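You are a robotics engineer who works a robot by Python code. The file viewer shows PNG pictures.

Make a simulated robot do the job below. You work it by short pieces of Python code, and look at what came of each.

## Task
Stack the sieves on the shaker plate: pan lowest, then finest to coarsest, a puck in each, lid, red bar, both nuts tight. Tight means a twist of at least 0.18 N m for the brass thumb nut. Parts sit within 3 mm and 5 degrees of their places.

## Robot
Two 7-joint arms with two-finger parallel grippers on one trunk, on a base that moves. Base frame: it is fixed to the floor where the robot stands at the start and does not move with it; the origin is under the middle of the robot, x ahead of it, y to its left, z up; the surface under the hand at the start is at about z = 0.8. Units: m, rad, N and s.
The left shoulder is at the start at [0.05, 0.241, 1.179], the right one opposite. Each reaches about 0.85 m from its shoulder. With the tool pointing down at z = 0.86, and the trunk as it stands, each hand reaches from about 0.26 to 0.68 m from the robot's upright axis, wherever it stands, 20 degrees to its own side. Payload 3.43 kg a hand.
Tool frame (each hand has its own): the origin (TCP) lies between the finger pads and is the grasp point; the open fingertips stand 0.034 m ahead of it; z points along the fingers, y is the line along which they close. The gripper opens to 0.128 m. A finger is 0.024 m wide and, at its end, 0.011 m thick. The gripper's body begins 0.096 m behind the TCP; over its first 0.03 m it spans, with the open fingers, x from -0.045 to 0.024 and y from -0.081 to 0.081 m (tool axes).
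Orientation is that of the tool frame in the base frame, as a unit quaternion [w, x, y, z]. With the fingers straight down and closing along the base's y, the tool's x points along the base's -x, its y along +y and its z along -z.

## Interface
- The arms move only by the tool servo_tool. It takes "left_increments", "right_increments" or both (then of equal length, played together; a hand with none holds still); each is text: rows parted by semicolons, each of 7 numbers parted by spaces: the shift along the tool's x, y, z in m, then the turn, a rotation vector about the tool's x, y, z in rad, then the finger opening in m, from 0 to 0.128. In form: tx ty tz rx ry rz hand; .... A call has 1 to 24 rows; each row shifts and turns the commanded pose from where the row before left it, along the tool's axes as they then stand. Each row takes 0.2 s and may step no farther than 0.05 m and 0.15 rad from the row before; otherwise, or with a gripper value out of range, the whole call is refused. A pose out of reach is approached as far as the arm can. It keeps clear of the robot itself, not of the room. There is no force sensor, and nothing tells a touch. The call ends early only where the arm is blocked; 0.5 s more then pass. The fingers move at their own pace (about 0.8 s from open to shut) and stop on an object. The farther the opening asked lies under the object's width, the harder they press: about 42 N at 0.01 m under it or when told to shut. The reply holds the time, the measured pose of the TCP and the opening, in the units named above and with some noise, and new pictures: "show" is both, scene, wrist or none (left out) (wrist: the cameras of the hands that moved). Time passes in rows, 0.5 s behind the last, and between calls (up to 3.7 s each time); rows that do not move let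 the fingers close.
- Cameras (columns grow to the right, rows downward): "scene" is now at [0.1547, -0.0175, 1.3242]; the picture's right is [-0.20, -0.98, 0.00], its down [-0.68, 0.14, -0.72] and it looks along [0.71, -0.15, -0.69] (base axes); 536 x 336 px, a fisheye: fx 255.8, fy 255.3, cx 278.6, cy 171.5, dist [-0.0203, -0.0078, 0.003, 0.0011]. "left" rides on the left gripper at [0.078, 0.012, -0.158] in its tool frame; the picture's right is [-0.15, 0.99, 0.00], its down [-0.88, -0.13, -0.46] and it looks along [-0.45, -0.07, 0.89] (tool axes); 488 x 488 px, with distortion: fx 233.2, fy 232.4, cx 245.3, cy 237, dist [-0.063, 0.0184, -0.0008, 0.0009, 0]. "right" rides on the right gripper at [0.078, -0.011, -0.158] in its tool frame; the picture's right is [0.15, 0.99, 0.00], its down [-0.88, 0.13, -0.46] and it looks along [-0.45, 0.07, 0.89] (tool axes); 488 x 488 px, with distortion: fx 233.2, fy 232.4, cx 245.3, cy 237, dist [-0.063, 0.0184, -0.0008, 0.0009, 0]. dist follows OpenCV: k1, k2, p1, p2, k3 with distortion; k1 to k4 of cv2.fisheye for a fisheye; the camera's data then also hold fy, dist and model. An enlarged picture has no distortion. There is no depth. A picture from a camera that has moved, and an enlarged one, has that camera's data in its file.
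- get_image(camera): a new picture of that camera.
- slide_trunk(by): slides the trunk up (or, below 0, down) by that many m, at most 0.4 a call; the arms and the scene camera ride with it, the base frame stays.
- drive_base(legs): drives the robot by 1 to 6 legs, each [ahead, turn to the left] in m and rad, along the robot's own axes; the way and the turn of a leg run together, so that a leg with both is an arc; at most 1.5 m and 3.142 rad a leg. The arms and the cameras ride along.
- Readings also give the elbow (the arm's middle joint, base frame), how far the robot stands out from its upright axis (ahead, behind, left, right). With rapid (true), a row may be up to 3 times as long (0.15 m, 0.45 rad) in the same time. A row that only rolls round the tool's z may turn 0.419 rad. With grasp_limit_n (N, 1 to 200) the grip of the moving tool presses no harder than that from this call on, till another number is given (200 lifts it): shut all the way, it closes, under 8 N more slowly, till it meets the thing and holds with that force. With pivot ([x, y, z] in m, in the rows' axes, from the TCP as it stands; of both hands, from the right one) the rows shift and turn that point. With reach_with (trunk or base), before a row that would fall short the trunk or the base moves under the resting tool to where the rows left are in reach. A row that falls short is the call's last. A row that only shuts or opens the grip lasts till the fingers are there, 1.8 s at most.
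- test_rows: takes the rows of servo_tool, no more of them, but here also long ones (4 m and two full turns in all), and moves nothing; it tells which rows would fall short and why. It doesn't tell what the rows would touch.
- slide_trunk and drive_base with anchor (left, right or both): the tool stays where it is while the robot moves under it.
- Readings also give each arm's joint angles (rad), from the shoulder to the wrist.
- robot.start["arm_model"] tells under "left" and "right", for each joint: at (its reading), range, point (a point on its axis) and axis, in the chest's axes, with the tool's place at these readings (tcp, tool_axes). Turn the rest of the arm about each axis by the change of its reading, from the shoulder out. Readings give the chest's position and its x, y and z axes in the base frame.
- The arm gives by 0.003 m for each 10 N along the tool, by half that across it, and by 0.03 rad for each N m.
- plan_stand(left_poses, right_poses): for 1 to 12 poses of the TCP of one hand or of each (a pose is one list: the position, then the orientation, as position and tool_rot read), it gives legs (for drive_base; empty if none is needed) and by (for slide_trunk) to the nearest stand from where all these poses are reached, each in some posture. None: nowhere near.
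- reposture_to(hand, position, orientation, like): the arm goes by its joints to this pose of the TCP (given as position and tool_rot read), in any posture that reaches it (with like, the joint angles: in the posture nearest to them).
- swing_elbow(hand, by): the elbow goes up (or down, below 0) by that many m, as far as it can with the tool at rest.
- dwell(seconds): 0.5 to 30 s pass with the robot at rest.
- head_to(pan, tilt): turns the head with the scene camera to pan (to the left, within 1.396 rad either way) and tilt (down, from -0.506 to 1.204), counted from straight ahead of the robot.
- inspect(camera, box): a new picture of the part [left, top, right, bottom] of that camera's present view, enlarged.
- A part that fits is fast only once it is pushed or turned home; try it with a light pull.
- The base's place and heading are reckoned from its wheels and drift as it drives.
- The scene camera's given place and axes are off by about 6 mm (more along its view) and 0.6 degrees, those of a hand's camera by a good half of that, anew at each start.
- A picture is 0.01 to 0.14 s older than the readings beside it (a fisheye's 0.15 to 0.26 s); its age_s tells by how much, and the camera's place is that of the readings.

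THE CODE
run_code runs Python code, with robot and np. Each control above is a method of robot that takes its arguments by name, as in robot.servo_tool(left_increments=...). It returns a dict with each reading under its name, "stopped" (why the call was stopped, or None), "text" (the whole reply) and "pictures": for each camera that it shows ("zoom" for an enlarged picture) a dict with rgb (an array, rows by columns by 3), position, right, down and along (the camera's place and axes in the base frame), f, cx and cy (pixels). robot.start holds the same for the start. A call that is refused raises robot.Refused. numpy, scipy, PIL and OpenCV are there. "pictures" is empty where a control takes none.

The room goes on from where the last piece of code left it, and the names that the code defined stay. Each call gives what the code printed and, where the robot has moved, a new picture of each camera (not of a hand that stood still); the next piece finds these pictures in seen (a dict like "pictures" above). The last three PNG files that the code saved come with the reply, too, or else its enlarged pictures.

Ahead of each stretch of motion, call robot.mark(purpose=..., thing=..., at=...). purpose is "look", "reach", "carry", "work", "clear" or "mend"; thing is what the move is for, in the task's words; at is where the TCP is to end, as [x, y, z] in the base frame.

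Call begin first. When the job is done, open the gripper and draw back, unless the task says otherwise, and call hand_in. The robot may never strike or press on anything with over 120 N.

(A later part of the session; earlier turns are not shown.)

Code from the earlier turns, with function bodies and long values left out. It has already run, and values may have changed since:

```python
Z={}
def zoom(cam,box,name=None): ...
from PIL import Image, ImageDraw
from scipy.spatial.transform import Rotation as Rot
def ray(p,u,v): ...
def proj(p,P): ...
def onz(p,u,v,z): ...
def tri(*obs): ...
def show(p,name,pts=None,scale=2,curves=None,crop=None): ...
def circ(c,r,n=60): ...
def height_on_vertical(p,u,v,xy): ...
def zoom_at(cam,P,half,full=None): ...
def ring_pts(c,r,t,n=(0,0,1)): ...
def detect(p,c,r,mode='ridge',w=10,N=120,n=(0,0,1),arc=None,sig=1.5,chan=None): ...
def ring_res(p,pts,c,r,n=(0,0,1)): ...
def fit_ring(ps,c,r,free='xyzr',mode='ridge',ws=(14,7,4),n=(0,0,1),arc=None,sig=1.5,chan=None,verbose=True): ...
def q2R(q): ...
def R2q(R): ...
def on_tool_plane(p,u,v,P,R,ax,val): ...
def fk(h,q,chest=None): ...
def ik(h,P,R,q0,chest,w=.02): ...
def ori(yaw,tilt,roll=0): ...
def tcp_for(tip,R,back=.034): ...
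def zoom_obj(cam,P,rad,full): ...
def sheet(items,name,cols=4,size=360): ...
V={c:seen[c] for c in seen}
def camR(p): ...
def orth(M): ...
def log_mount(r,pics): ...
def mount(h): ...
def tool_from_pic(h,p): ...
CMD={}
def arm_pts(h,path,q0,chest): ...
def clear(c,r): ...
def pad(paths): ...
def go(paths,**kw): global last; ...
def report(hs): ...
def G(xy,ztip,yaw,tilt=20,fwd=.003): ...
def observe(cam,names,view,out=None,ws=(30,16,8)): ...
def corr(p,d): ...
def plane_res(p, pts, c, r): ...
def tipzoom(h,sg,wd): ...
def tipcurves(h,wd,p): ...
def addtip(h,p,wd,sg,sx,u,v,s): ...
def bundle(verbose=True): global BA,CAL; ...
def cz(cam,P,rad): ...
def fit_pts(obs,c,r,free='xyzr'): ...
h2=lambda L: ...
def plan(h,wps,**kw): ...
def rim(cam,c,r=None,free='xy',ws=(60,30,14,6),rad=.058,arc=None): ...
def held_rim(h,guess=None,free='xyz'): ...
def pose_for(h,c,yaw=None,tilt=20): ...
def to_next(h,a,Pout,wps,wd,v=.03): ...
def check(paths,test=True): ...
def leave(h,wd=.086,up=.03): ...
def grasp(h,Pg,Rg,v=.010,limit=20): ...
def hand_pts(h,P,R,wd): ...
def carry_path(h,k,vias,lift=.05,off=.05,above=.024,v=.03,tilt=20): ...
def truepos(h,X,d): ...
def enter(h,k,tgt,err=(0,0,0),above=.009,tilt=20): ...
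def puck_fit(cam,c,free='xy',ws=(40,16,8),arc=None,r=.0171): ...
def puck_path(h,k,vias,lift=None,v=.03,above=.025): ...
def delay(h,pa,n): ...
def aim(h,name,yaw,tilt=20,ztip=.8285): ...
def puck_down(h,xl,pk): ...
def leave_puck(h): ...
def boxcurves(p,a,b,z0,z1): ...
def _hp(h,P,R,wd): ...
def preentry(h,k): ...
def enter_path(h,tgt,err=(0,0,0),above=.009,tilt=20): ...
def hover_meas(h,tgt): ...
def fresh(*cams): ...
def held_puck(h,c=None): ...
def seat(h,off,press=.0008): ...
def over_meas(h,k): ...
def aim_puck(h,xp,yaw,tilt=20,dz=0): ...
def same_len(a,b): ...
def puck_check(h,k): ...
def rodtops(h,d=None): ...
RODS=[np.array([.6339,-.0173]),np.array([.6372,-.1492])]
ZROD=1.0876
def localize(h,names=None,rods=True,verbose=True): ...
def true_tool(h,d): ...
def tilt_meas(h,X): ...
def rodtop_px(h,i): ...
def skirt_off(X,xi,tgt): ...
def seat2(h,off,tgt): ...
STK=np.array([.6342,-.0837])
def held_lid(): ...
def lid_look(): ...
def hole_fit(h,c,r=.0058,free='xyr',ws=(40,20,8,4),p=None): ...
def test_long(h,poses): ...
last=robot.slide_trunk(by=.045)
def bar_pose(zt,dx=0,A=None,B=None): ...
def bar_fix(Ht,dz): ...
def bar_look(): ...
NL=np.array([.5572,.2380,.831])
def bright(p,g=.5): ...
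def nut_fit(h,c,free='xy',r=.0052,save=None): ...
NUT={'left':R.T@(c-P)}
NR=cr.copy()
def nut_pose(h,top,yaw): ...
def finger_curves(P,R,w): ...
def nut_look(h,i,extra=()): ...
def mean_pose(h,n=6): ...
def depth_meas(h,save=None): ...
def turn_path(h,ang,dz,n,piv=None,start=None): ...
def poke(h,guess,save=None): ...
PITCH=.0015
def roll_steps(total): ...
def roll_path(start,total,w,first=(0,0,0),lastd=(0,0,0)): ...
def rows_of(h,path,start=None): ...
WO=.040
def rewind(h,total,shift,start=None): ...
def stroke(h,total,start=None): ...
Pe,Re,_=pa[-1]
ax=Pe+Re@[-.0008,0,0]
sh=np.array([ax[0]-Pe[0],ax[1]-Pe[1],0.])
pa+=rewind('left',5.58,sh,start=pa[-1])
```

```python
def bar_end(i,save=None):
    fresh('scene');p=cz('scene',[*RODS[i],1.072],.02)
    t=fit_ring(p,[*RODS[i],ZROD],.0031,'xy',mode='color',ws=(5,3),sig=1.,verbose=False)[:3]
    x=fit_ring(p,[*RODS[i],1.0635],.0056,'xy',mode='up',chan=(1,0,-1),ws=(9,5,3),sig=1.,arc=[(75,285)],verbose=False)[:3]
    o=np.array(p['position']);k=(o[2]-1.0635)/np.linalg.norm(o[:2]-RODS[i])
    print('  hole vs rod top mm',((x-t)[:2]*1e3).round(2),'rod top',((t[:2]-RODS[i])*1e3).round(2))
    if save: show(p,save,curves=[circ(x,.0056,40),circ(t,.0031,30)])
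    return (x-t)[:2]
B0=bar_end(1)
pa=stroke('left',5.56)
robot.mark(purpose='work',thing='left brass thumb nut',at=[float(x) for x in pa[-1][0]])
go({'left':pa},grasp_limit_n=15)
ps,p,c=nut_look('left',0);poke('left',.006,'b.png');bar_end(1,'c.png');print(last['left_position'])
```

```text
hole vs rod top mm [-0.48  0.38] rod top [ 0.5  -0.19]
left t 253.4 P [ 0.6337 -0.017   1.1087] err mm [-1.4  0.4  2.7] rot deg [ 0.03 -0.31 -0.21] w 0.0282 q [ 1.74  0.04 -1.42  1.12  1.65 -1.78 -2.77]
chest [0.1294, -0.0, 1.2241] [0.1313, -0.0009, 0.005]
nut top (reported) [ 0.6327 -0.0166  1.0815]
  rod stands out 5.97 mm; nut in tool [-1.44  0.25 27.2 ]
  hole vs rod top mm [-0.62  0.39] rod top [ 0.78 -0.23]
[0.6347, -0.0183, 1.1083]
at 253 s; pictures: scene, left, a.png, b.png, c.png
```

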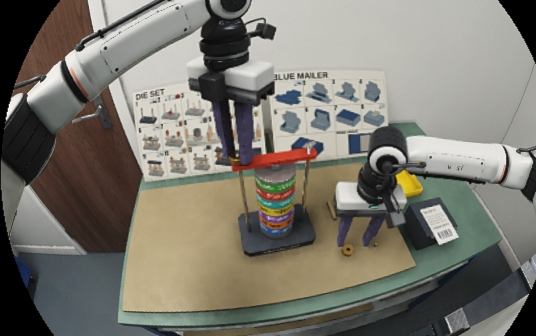

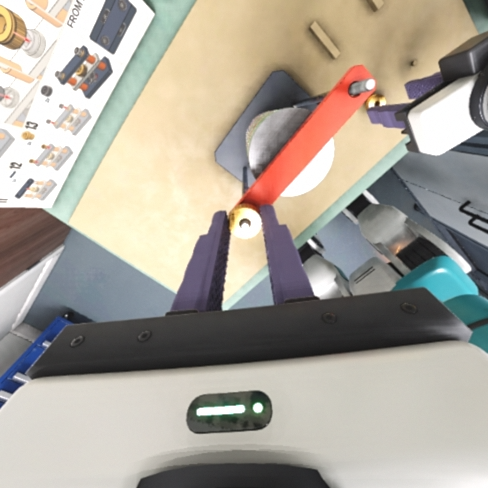

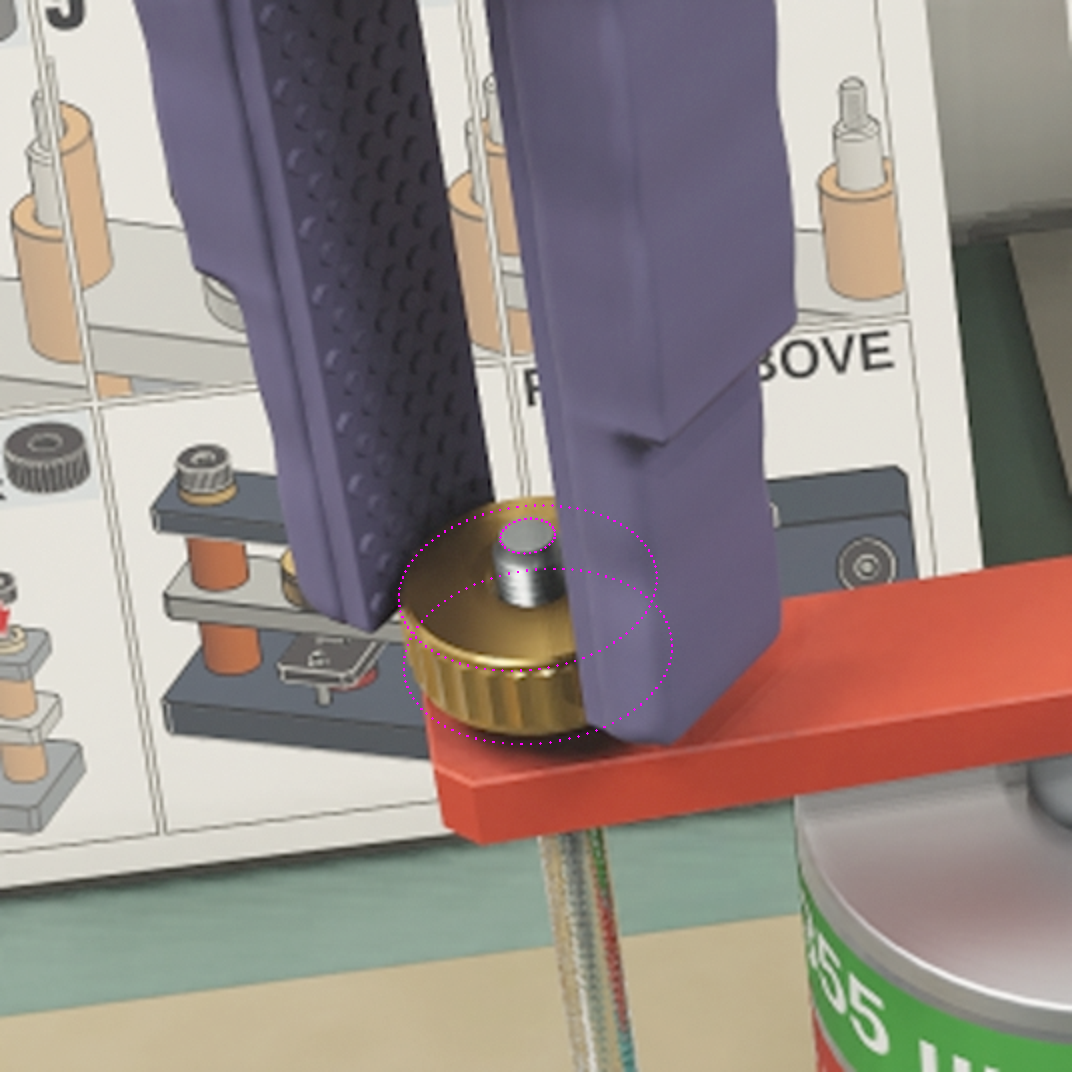

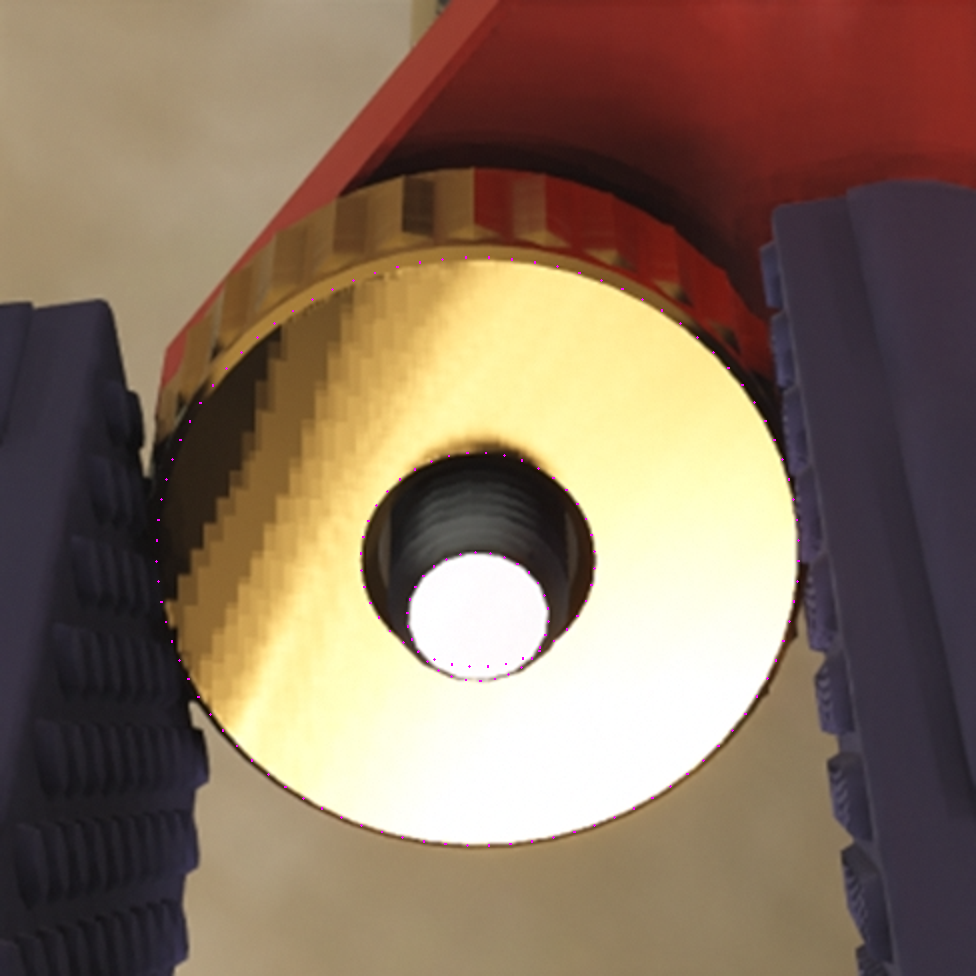

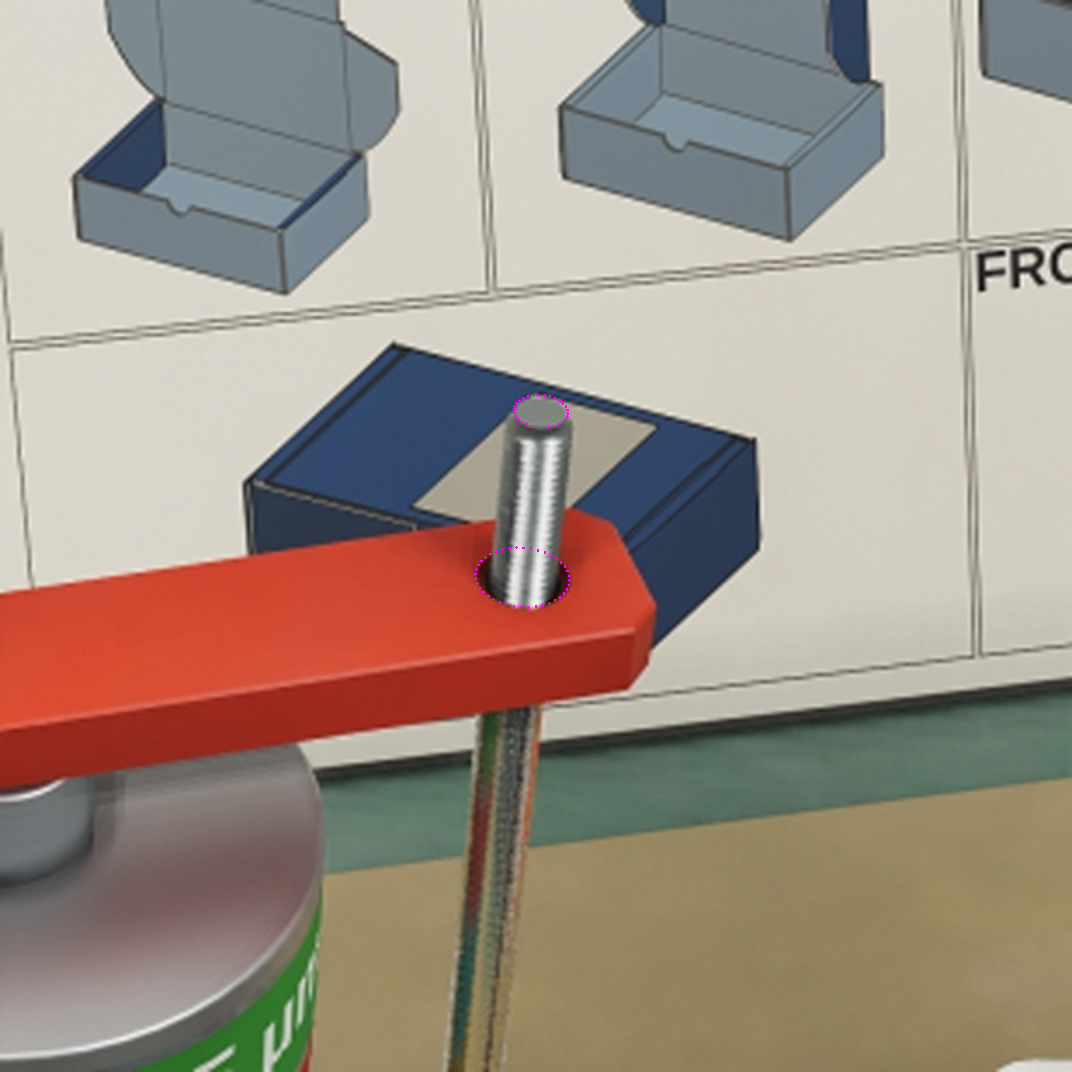

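```python
PITCH=.0013
def j7room(h):
    q=last[h+'_joint angles'][6]
    return (2.8-q, q+2.8) if h=='left' else (q+2.8, 2.8-q)   # (back, forward)
def cycle(h,i,out,fwd=None,limit=15,dxy=(0,0)):
    zt=ZROD-out+.0255-.0007
    back=j7room(h)[0];tot=fwd or 5.58
    pa=rewind(h,back,[dxy[0],dxy[1],zt-CMD[h][0][2]])
    robot.mark(purpose='work',thing=('left','right')[i]+' brass thumb nut',at=[float(x) for x in pa[-1][0]])
    go({h:pa},grasp_limit_n=limit)
    fresh(h);P,R=tool_from_pic(h,V[h]);Z['k0']=cz(h,P+R@NUT[h],.021)
    go({h:stroke(h,tot)})
    fresh(h);P,R=tool_from_pic(h,V[h]);Z['k1']=cz(h,P+R@NUT[h],.021)
    return poke(h,out+.0011,'b.png')
OUT=.00597
for k in range(2):
    o=cycle('left',0,OUT);b=bar_end(1,'c.png');inc=o-OUT;OUT=o
    if inc<.0009 or np.linalg.norm(b-B0)>.0005: break
ps=cz('scene',[*RODS[0],1.075],.025);show(bright(ps,.7),'a.png')
```

```text
left t 259.1 P [ 0.636  -0.0164  1.1075] err mm [0.9 1.  1. ] rot deg [-0.14 -0.35 -0.05] w 0.0284 q [ 1.88  0.05 -1.65  1.13  1.87 -1.64  2.78]
chest [0.1299, 0.0002, 1.2244] [0.1313, -0.0009, 0.005]
left t 262.5 P [ 0.6351 -0.0176  1.1066] err mm [ 0.  -0.1  1.3] rot deg [-0.02 -0.11 -0.07] w 0.0284 q [ 1.73  0.04 -1.42  1.12  1.65 -1.78 -2.78]
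chest [0.1292, -0.0006, 1.2262] [0.1312, -0.0009, 0.005]
  rod stands out 7.07 mm; nut in tool [-1.03  0.25 27.2 ]
  hole vs rod top mm [-0.74  0.43] rod top [ 1.38 -0.66]
left t 267.8 P [ 0.6353 -0.0169  1.1056] err mm [0.2 0.6 0.3] rot deg [ 0.12 -0.4   0.06] w 0.0287 q [ 1.87  0.05 -1.65  1.13  1.87 -1.64  2.78]
chest [0.1287, -0.0013, 1.2252] [0.1313, -0.0009, 0.005]
left t 271.2 P [ 0.6339 -0.0174  1.1056] err mm [-1.2  0.   1.5] rot deg [-0.24 -0.39  0.11] w 0.0287 q [ 1.73  0.05 -1.42  1.14  1.65 -1.78 -2.77]
chest [0.1282, 0.0001, 1.225] [0.1313, -0.0009, 0.005]
  rod stands out 8.13 mm; nut in tool [-1.1   0.23 27.2 ]
  hole vs rod top mm [-0.5   0.42] rod top [ 0.61 -0.17]
at 271 s; pictures: scene, b.png, c.png, a.png
```

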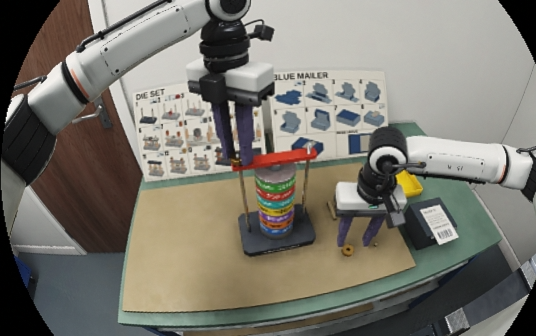

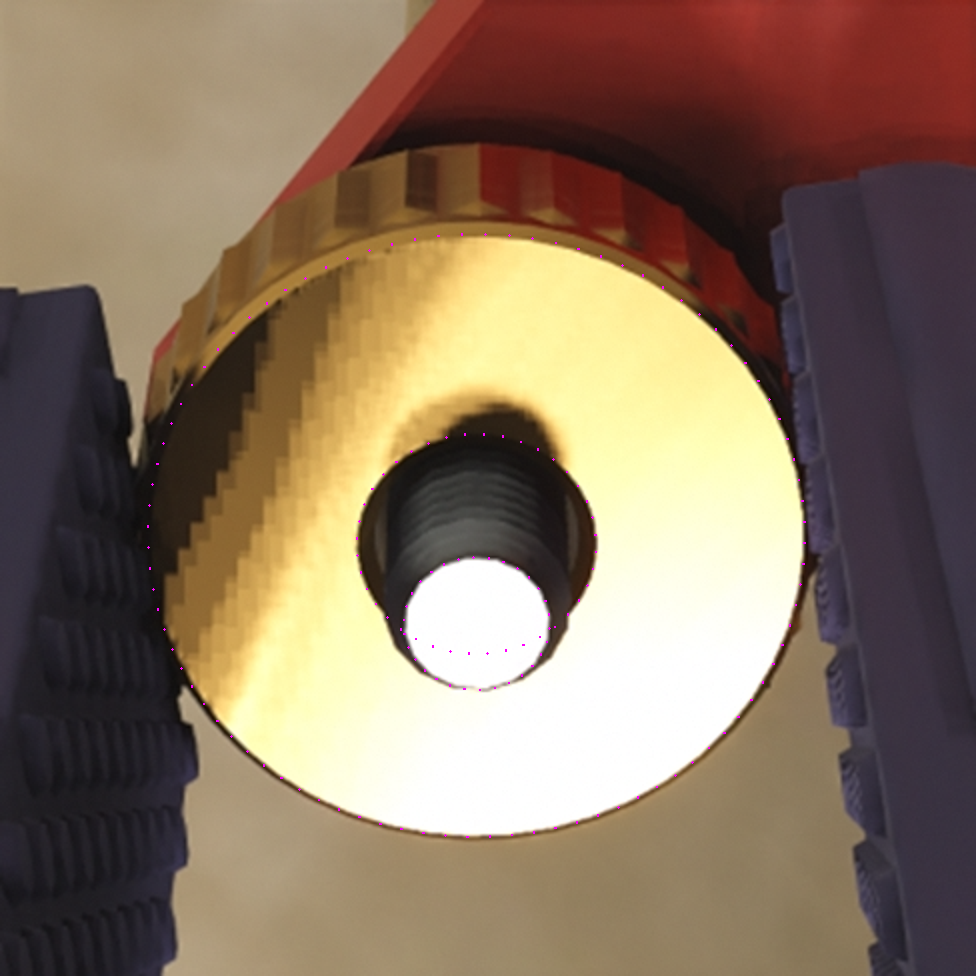

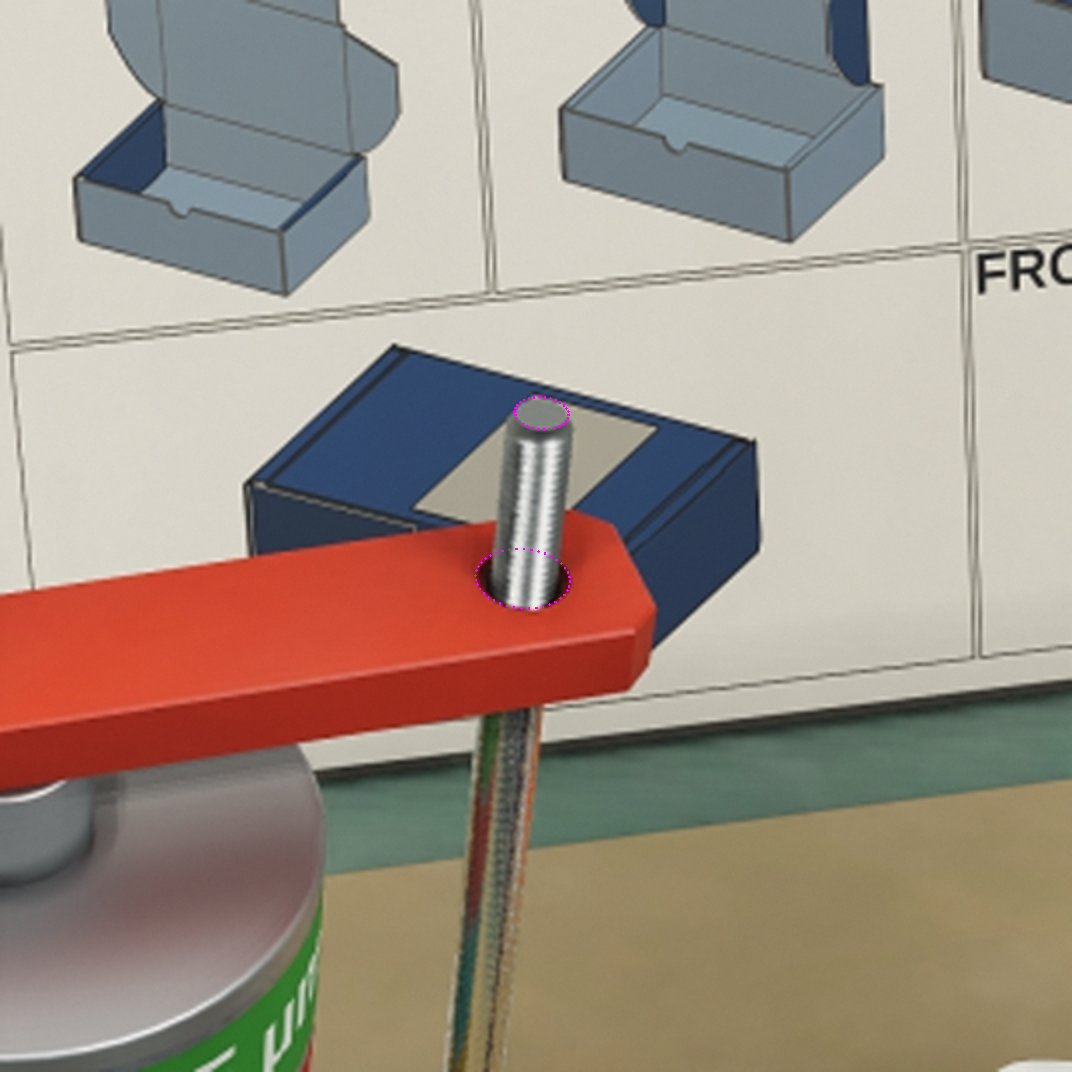

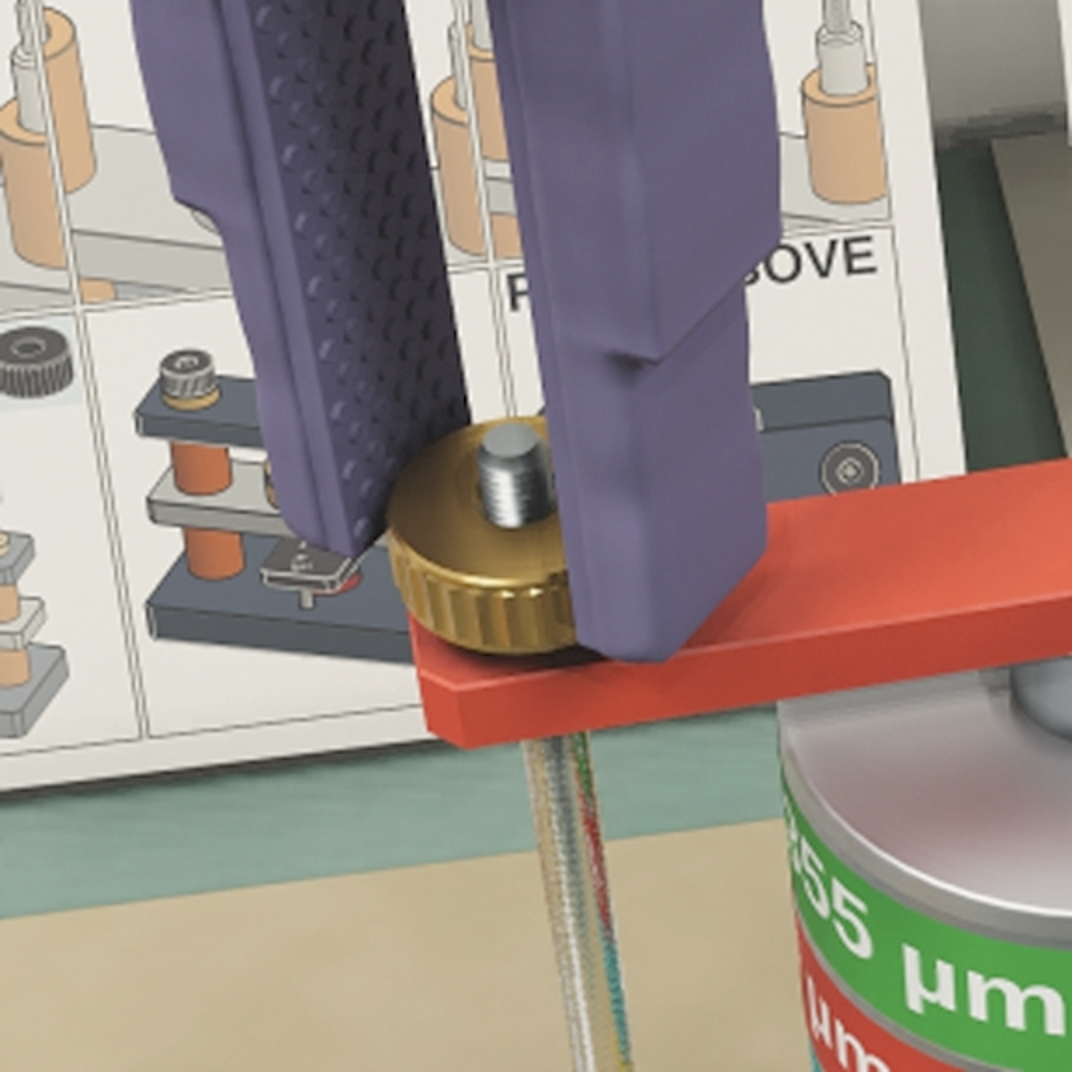

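```python
PITCH=.00125
o=cycle('left',0,OUT);b=bar_end(1,'c.png');print('inc',(o-OUT)*1e3);OUT=o
ps=cz('scene',[*RODS[0],1.075],.025);show(bright(ps,.7),'a.png')
Image.fromarray(np.hstack([Z['k0']['rgb'],Z['k1']['rgb']])).save('b.png')
```

```text
left t 276.6 P [ 0.635  -0.0185  1.1046] err mm [-0.1 -1.1  0.4] rot deg [-0.04 -0.47 -0.  ] w 0.0287 q [ 1.86  0.05 -1.64  1.13  1.85 -1.65  2.78]
chest [0.1281, -0.0, 1.2252] [0.1312, -0.0009, 0.005]
left t 280.0 P [ 0.6356 -0.0181  1.1042] err mm [ 0.6 -0.6  1.1] rot deg [ 0.18 -0.09  0.1 ] w 0.0287 q [ 1.72  0.04 -1.41  1.12  1.64 -1.79 -2.78]
chest [0.1291, 0.0003, 1.2259] [0.1313, -0.0009, 0.005]
  rod stands out 9.37 mm; nut in tool [-1.6   0.18 27.2 ]
  hole vs rod top mm [ 1.51 -0.26] rod top [ 0.62 -0.2 ]
inc 1.2396574327350889
at 280 s; pictures: scene, c.png, a.png, b.png
```

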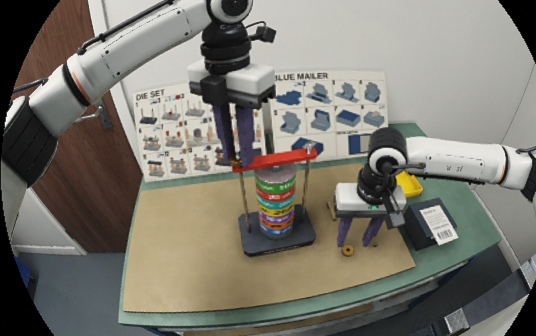

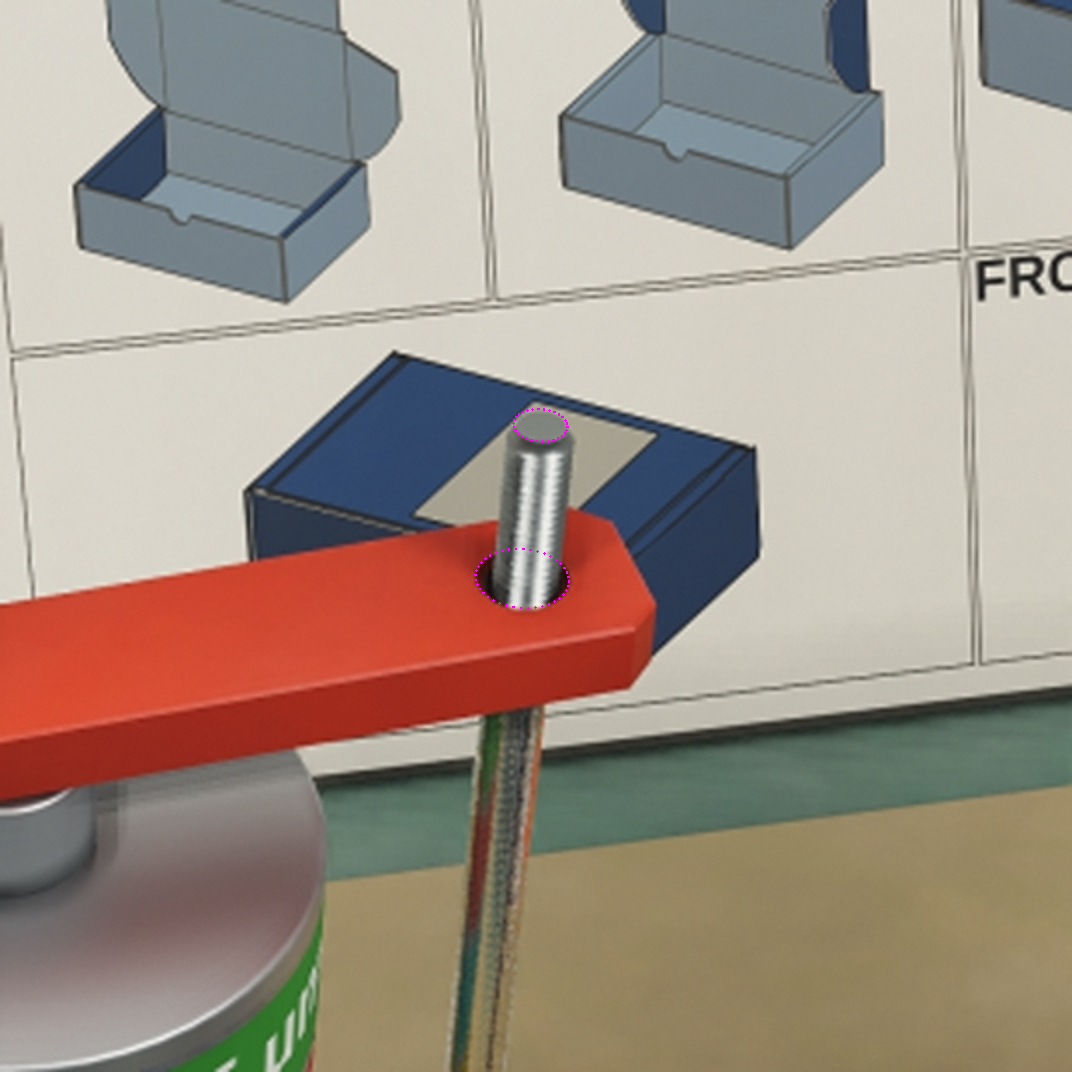

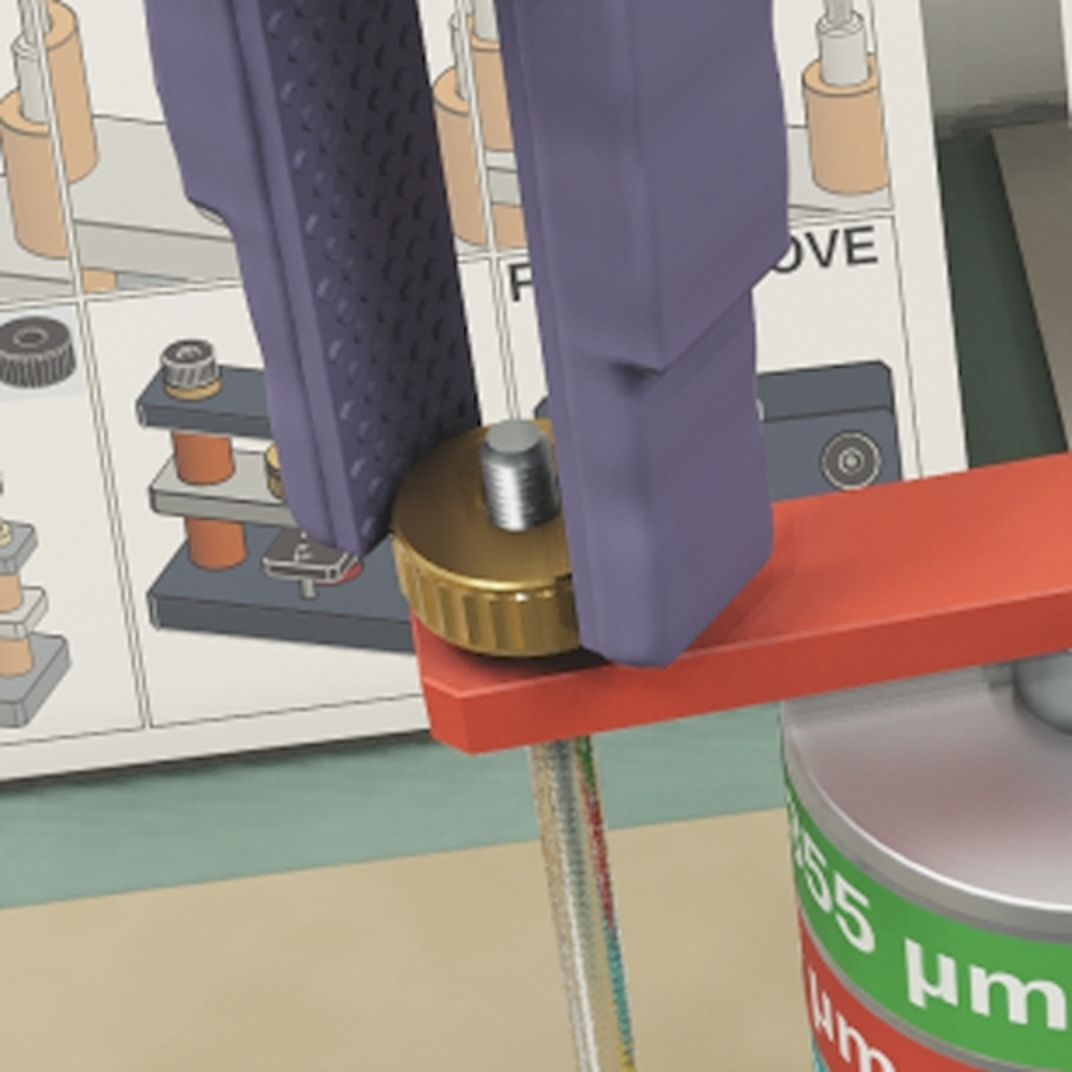

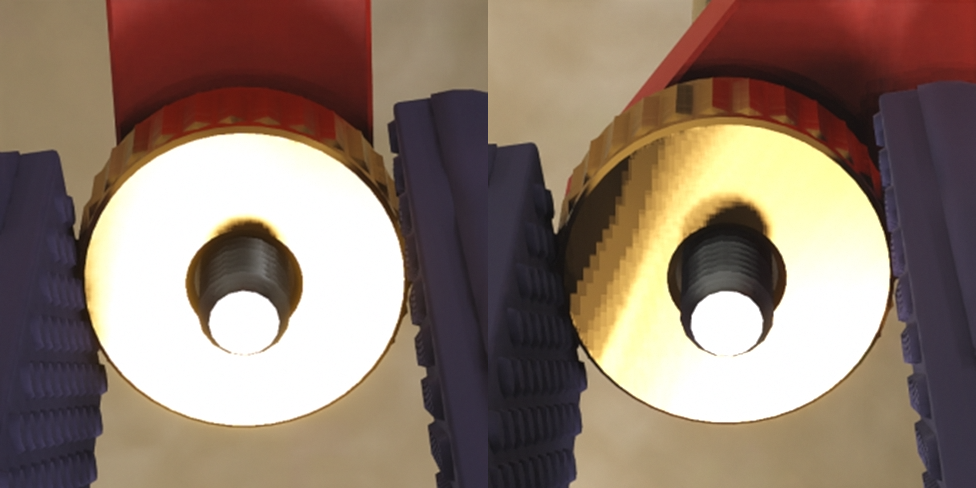

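```python
pa=roll_path(CMD['left'],-4.9,0.,first=(0,0,.0008),lastd=(0,0,.0004))
robot.mark(purpose='mend',thing='left brass thumb nut',at=[float(x) for x in pa[-1][0]])
go({'left':pa})
fresh('left');OUT=poke('left',.0084,'b.png');b=bar_end(1,'c.png')
LREF=[CMD['left'][0].copy(),CMD['left'][1].copy()]
```

```text
left t 283.1 P [ 0.6341 -0.0167  1.1053] err mm [-0.9  0.8  0.9] rot deg [-0.12 -0.1   0.09] w 0.0287 q [ 1.84  0.05 -1.6   1.13  1.82 -1.68  2.1 ]
chest [0.1289, -0.0013, 1.2231] [0.1313, -0.0009, 0.005]
  rod stands out 8.23 mm; nut in tool [-1.49  0.18 27.2 ]
  hole vs rod top mm [-0.19  0.36] rod top [ 0.67 -0.27]
at 283 s; pictures: scene, left, b.png, c.png
```

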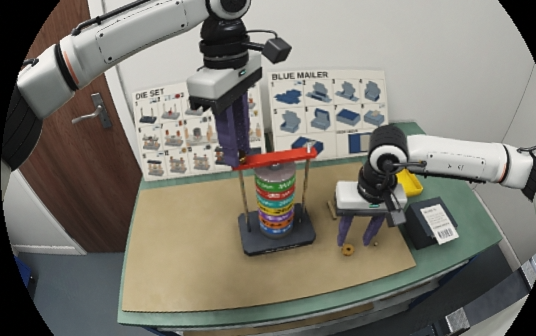

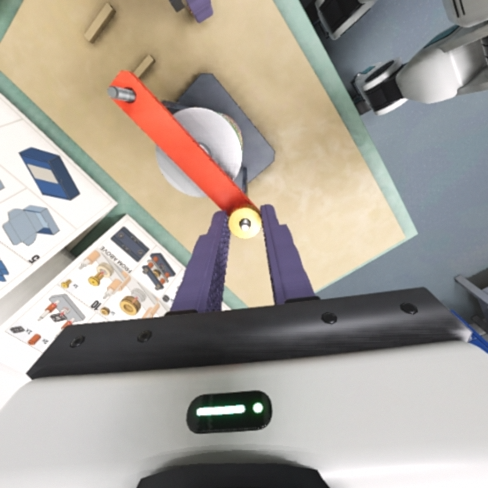

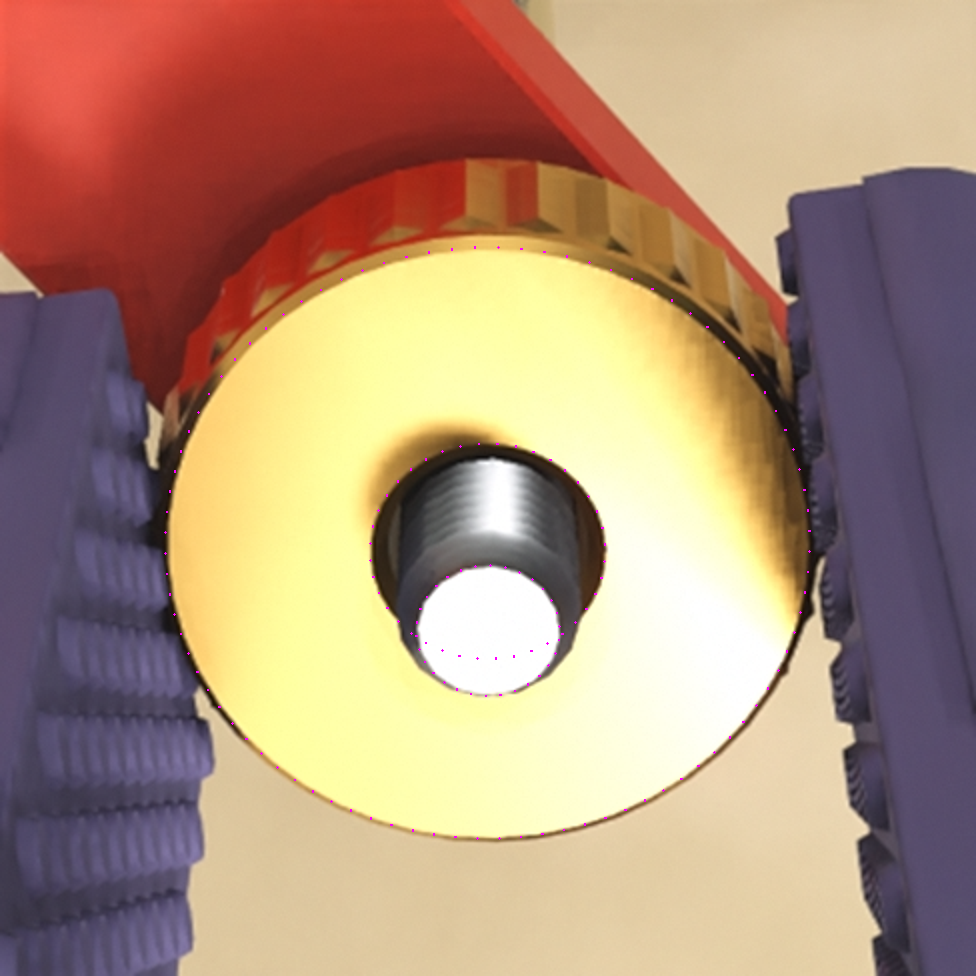

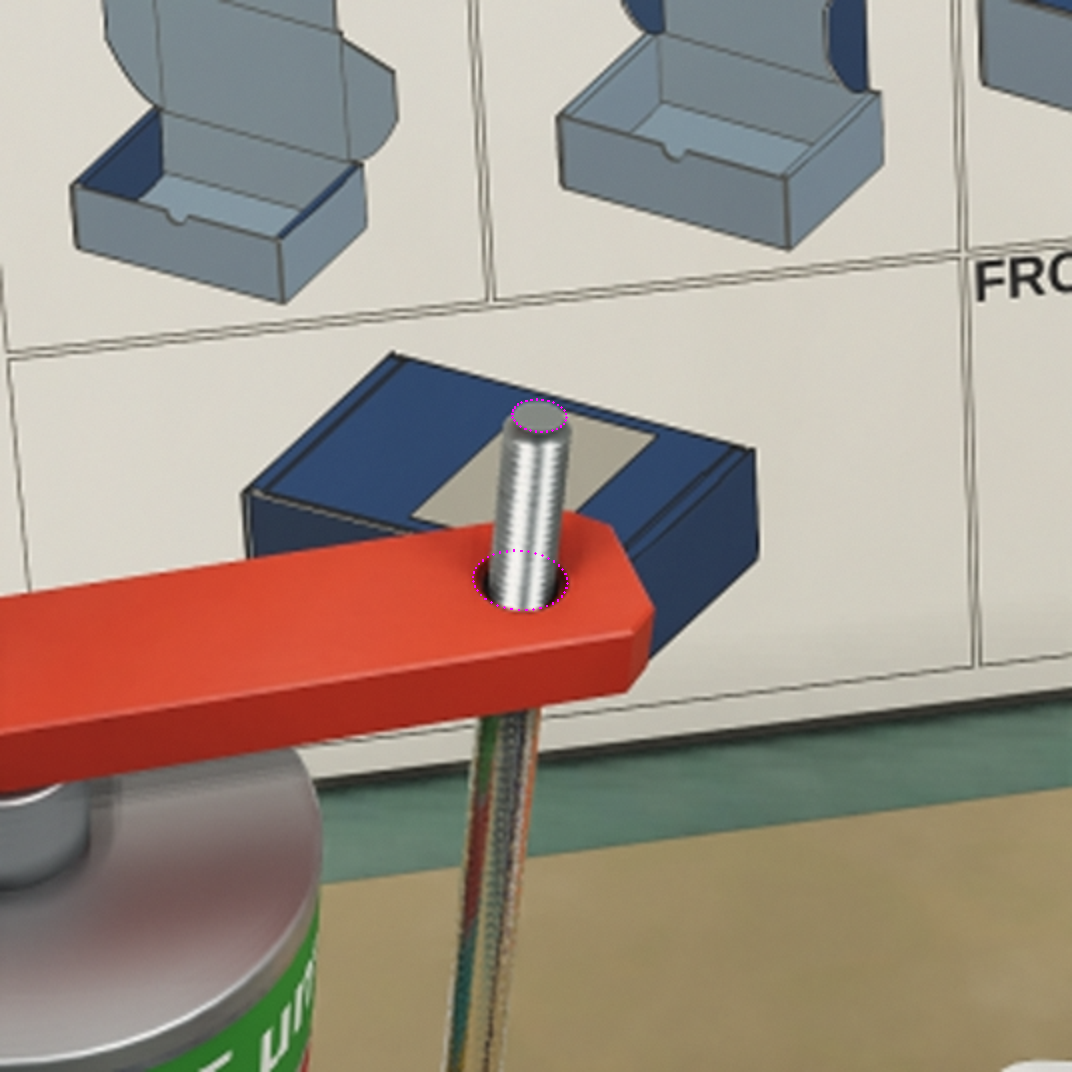

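```python
fresh('right','scene')
xl=fit_ring(Z['nutL3'],[.5558,.2373,.831],.0051,'xyr',mode='color',ws=(4,2),sig=1.0)
camL=Z['nutL3']['position'];rt=xl[3]*(camL[2]-.8275)/(camL[2]-.831);print('true chamfer r',rt)
xl2=fit_ring(Z['nutL3'],xl[:3],.01395,'xyr',mode='color',ws=(3,2),sig=1.0,arc=[(270,370)])
p=cz('right',NR,.021)
xr=fit_ring(p,NR,.0051,'xyr',mode='color',ws=(12,4,2),sig=1.0)
cam=np.array(p['position']);s=rt/xr[3];print('by size',cam+(xr[:3]-cam)*s)
psn=cz('scene',NR,.02);xs=fit_ring(psn,NR,.0141,'xyr',mode='color',ws=(6,3),sig=1.0)
o2=np.array(psn['position']);d1=xr[:3]-cam;d2=xs[:3]-o2
t=np.linalg.lstsq(np.stack([d1,-d2],1),o2-cam,rcond=None)[0];print('tri',cam+d1*t[0],o2+d2*t[1],'scene r',xs[3]*t[1])
print(tool_from_pic('right',V['right'])[0],CMD['right'][0],last['right_position'])
```

```text
ring [0.5558 0.2373 0.831  0.0051 0.     0.    ] n 113 med 0.01 in 1.0
true chamfer r 0.005217799504570964
  ring [0.5557 0.2375 0.831  0.0143 0.     0.    ] n 34 med 0.03 in 1.0
  ring [ 0.5329 -0.2404  0.831   0.0046  0.      0.    ] n 73 med 0.45 in 0.86
by size [ 0.54359102 -0.24117847  0.79959468]
  ring [ 0.534  -0.2404  0.831   0.0141  0.      0.    ] n 117 med 0.27 in 0.81
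tri [ 0.53275941 -0.24042864  0.83129465] [ 0.53371131 -0.24012704  0.83161277] scene r 0.014062243461025992
[ 0.53268917 -0.24115566  0.89731301] [ 0.53403034 -0.24036067  0.8955    ] [0.5316, -0.2425, 0.8991]
at 283 s; pictures: 944_zoom.png, 945_zoom.png
```

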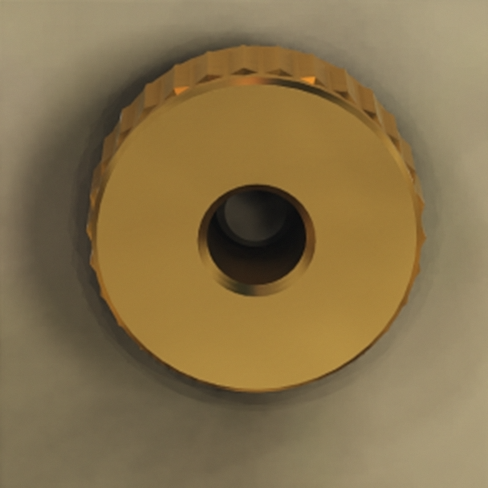

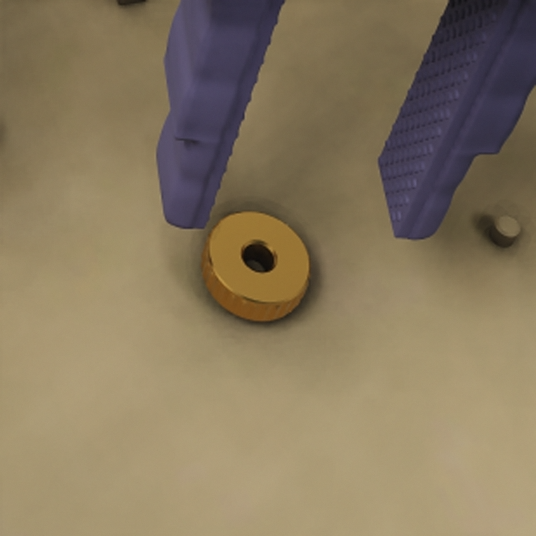

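```python
x0=fit_ring(p,NR,.0141,'xyr',mode='color',ws=(12,6,3),sig=1.0)
xr=fit_ring(p,x0[:3],.0051,'xyr',mode='color',ws=(3,2),sig=1.0)
s=rt/xr[3];print(xl[3],xr[3],'by size',cam+(xr[:3]-cam)*s)
xh=fit_ring(Z['nutL2'],NL,.0052,'xyr',mode='color',ws=(3,2),sig=1.0);ch=np.array(Z['nutL2']['position']);print('left hover',xh[3],ch+(xh[:3]-ch)*rt/xh[3])
print('reported cam z',camL[2],ch[2],cam[2])
```

```text
ring [ 0.5334 -0.2405  0.831   0.0139  0.      0.    ] n 99 med 0.16 in 0.96
  ring [ 0.5335 -0.2405  0.831   0.0051  0.      0.    ] n 105 med 0.02 in 1.0
0.005118290344016211 0.0051194296905241665 by size [ 0.5348954  -0.24056103  0.8268143 ]
  ring [0.5572 0.2381 0.831  0.0052 0.     0.    ] n 116 med 0.01 in 1.0
left hover 0.005160458031198986 [0.55776021 0.23747387 0.82850966]
reported cam z 1.0110237898117882 1.0551189228055708 1.04883486943352
at 283 s; pictures: none, as the robot has not moved
```

```python
NR=np.array([.5345,-.2405,.828])
eR=np.array([-.0014,-.0008,.002])
PRg,RRg=G(NR,.8195,165,tilt=0,fwd=0)
pr=plan('right',[(PRg-eR*[.6,.6,.4],RRg,.05)],v=.007);pr=pr+[pr[-1]]+[(pr[-1][0],RRg,0.)]*3
P,R,_=CMD['left']
op=[(P,R,.044)]*3
LPARK=np.array([.60,.135,1.15])
pl=op+plan('left',[(P+[0,0,.04],R,.044),(LPARK,R,.044)],v=.028,start=op[-1])
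if check({'left':pl,'right':pr}):
    robot.mark(purpose='reach',thing='right brass thumb nut',at=[float(x) for x in PRg])
    go({'left':pl,'right':pr},grasp_limit_n=30)
    fresh('scene','right')
    p=cz('right',NR,.025);show(p,'a.png',curves=[circ(NR,.0142,60),circ(NR,.0052,30)])
    ps=cz('scene',NR,.03);P,R=tool_from_pic('right',V['right']);show(ps,'b.png',curves=[circ(NR,.0142,60)]+finger_curves(P,R,.0295))
    ps=cz('scene',[*STK,1.06],.09);show(ps,'c.png')
```

```text
left 12 rows; rods mm [16, 16, 16, 16, 19, 20, 30, 50, 72, 96, 116, 126] stack 144 q [ 1.92  0.53 -1.55  1.55  1.88 -1.78  2.07] ikerr 0.0
right 12 rows; rods mm [42, 42, 42, 41, 41, 41, 41, 41, 41, 41, 41, 41] stack 53 q [ 1.31  0.93 -1.7   1.93 -1.84  1.32 -1.84] ikerr 0.0
hand-hand 0.124 0
every row is in reach
left t 285.9 P [0.6002 0.1357 1.1511] err mm [0.2 0.7 1.1] rot deg [-0.29 -0.2   0.05] w 0.0445 q [ 1.91  0.53 -1.52  1.55  1.87 -1.79  2.07]
right t 285.9 P [ 0.5344 -0.2399  0.8548] err mm [-0.9  0.1  2.1] rot deg [-0.14 -0.01  0.27] w 0.0281 q [ 1.31  0.95 -1.69  1.94 -1.84  1.32 -1.84]
chest [0.1288, -0.001, 1.2226] [0.1313, -0.0009, 0.005]
at 286 s; pictures: scene, right, left, a.png, b.png, c.png
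```

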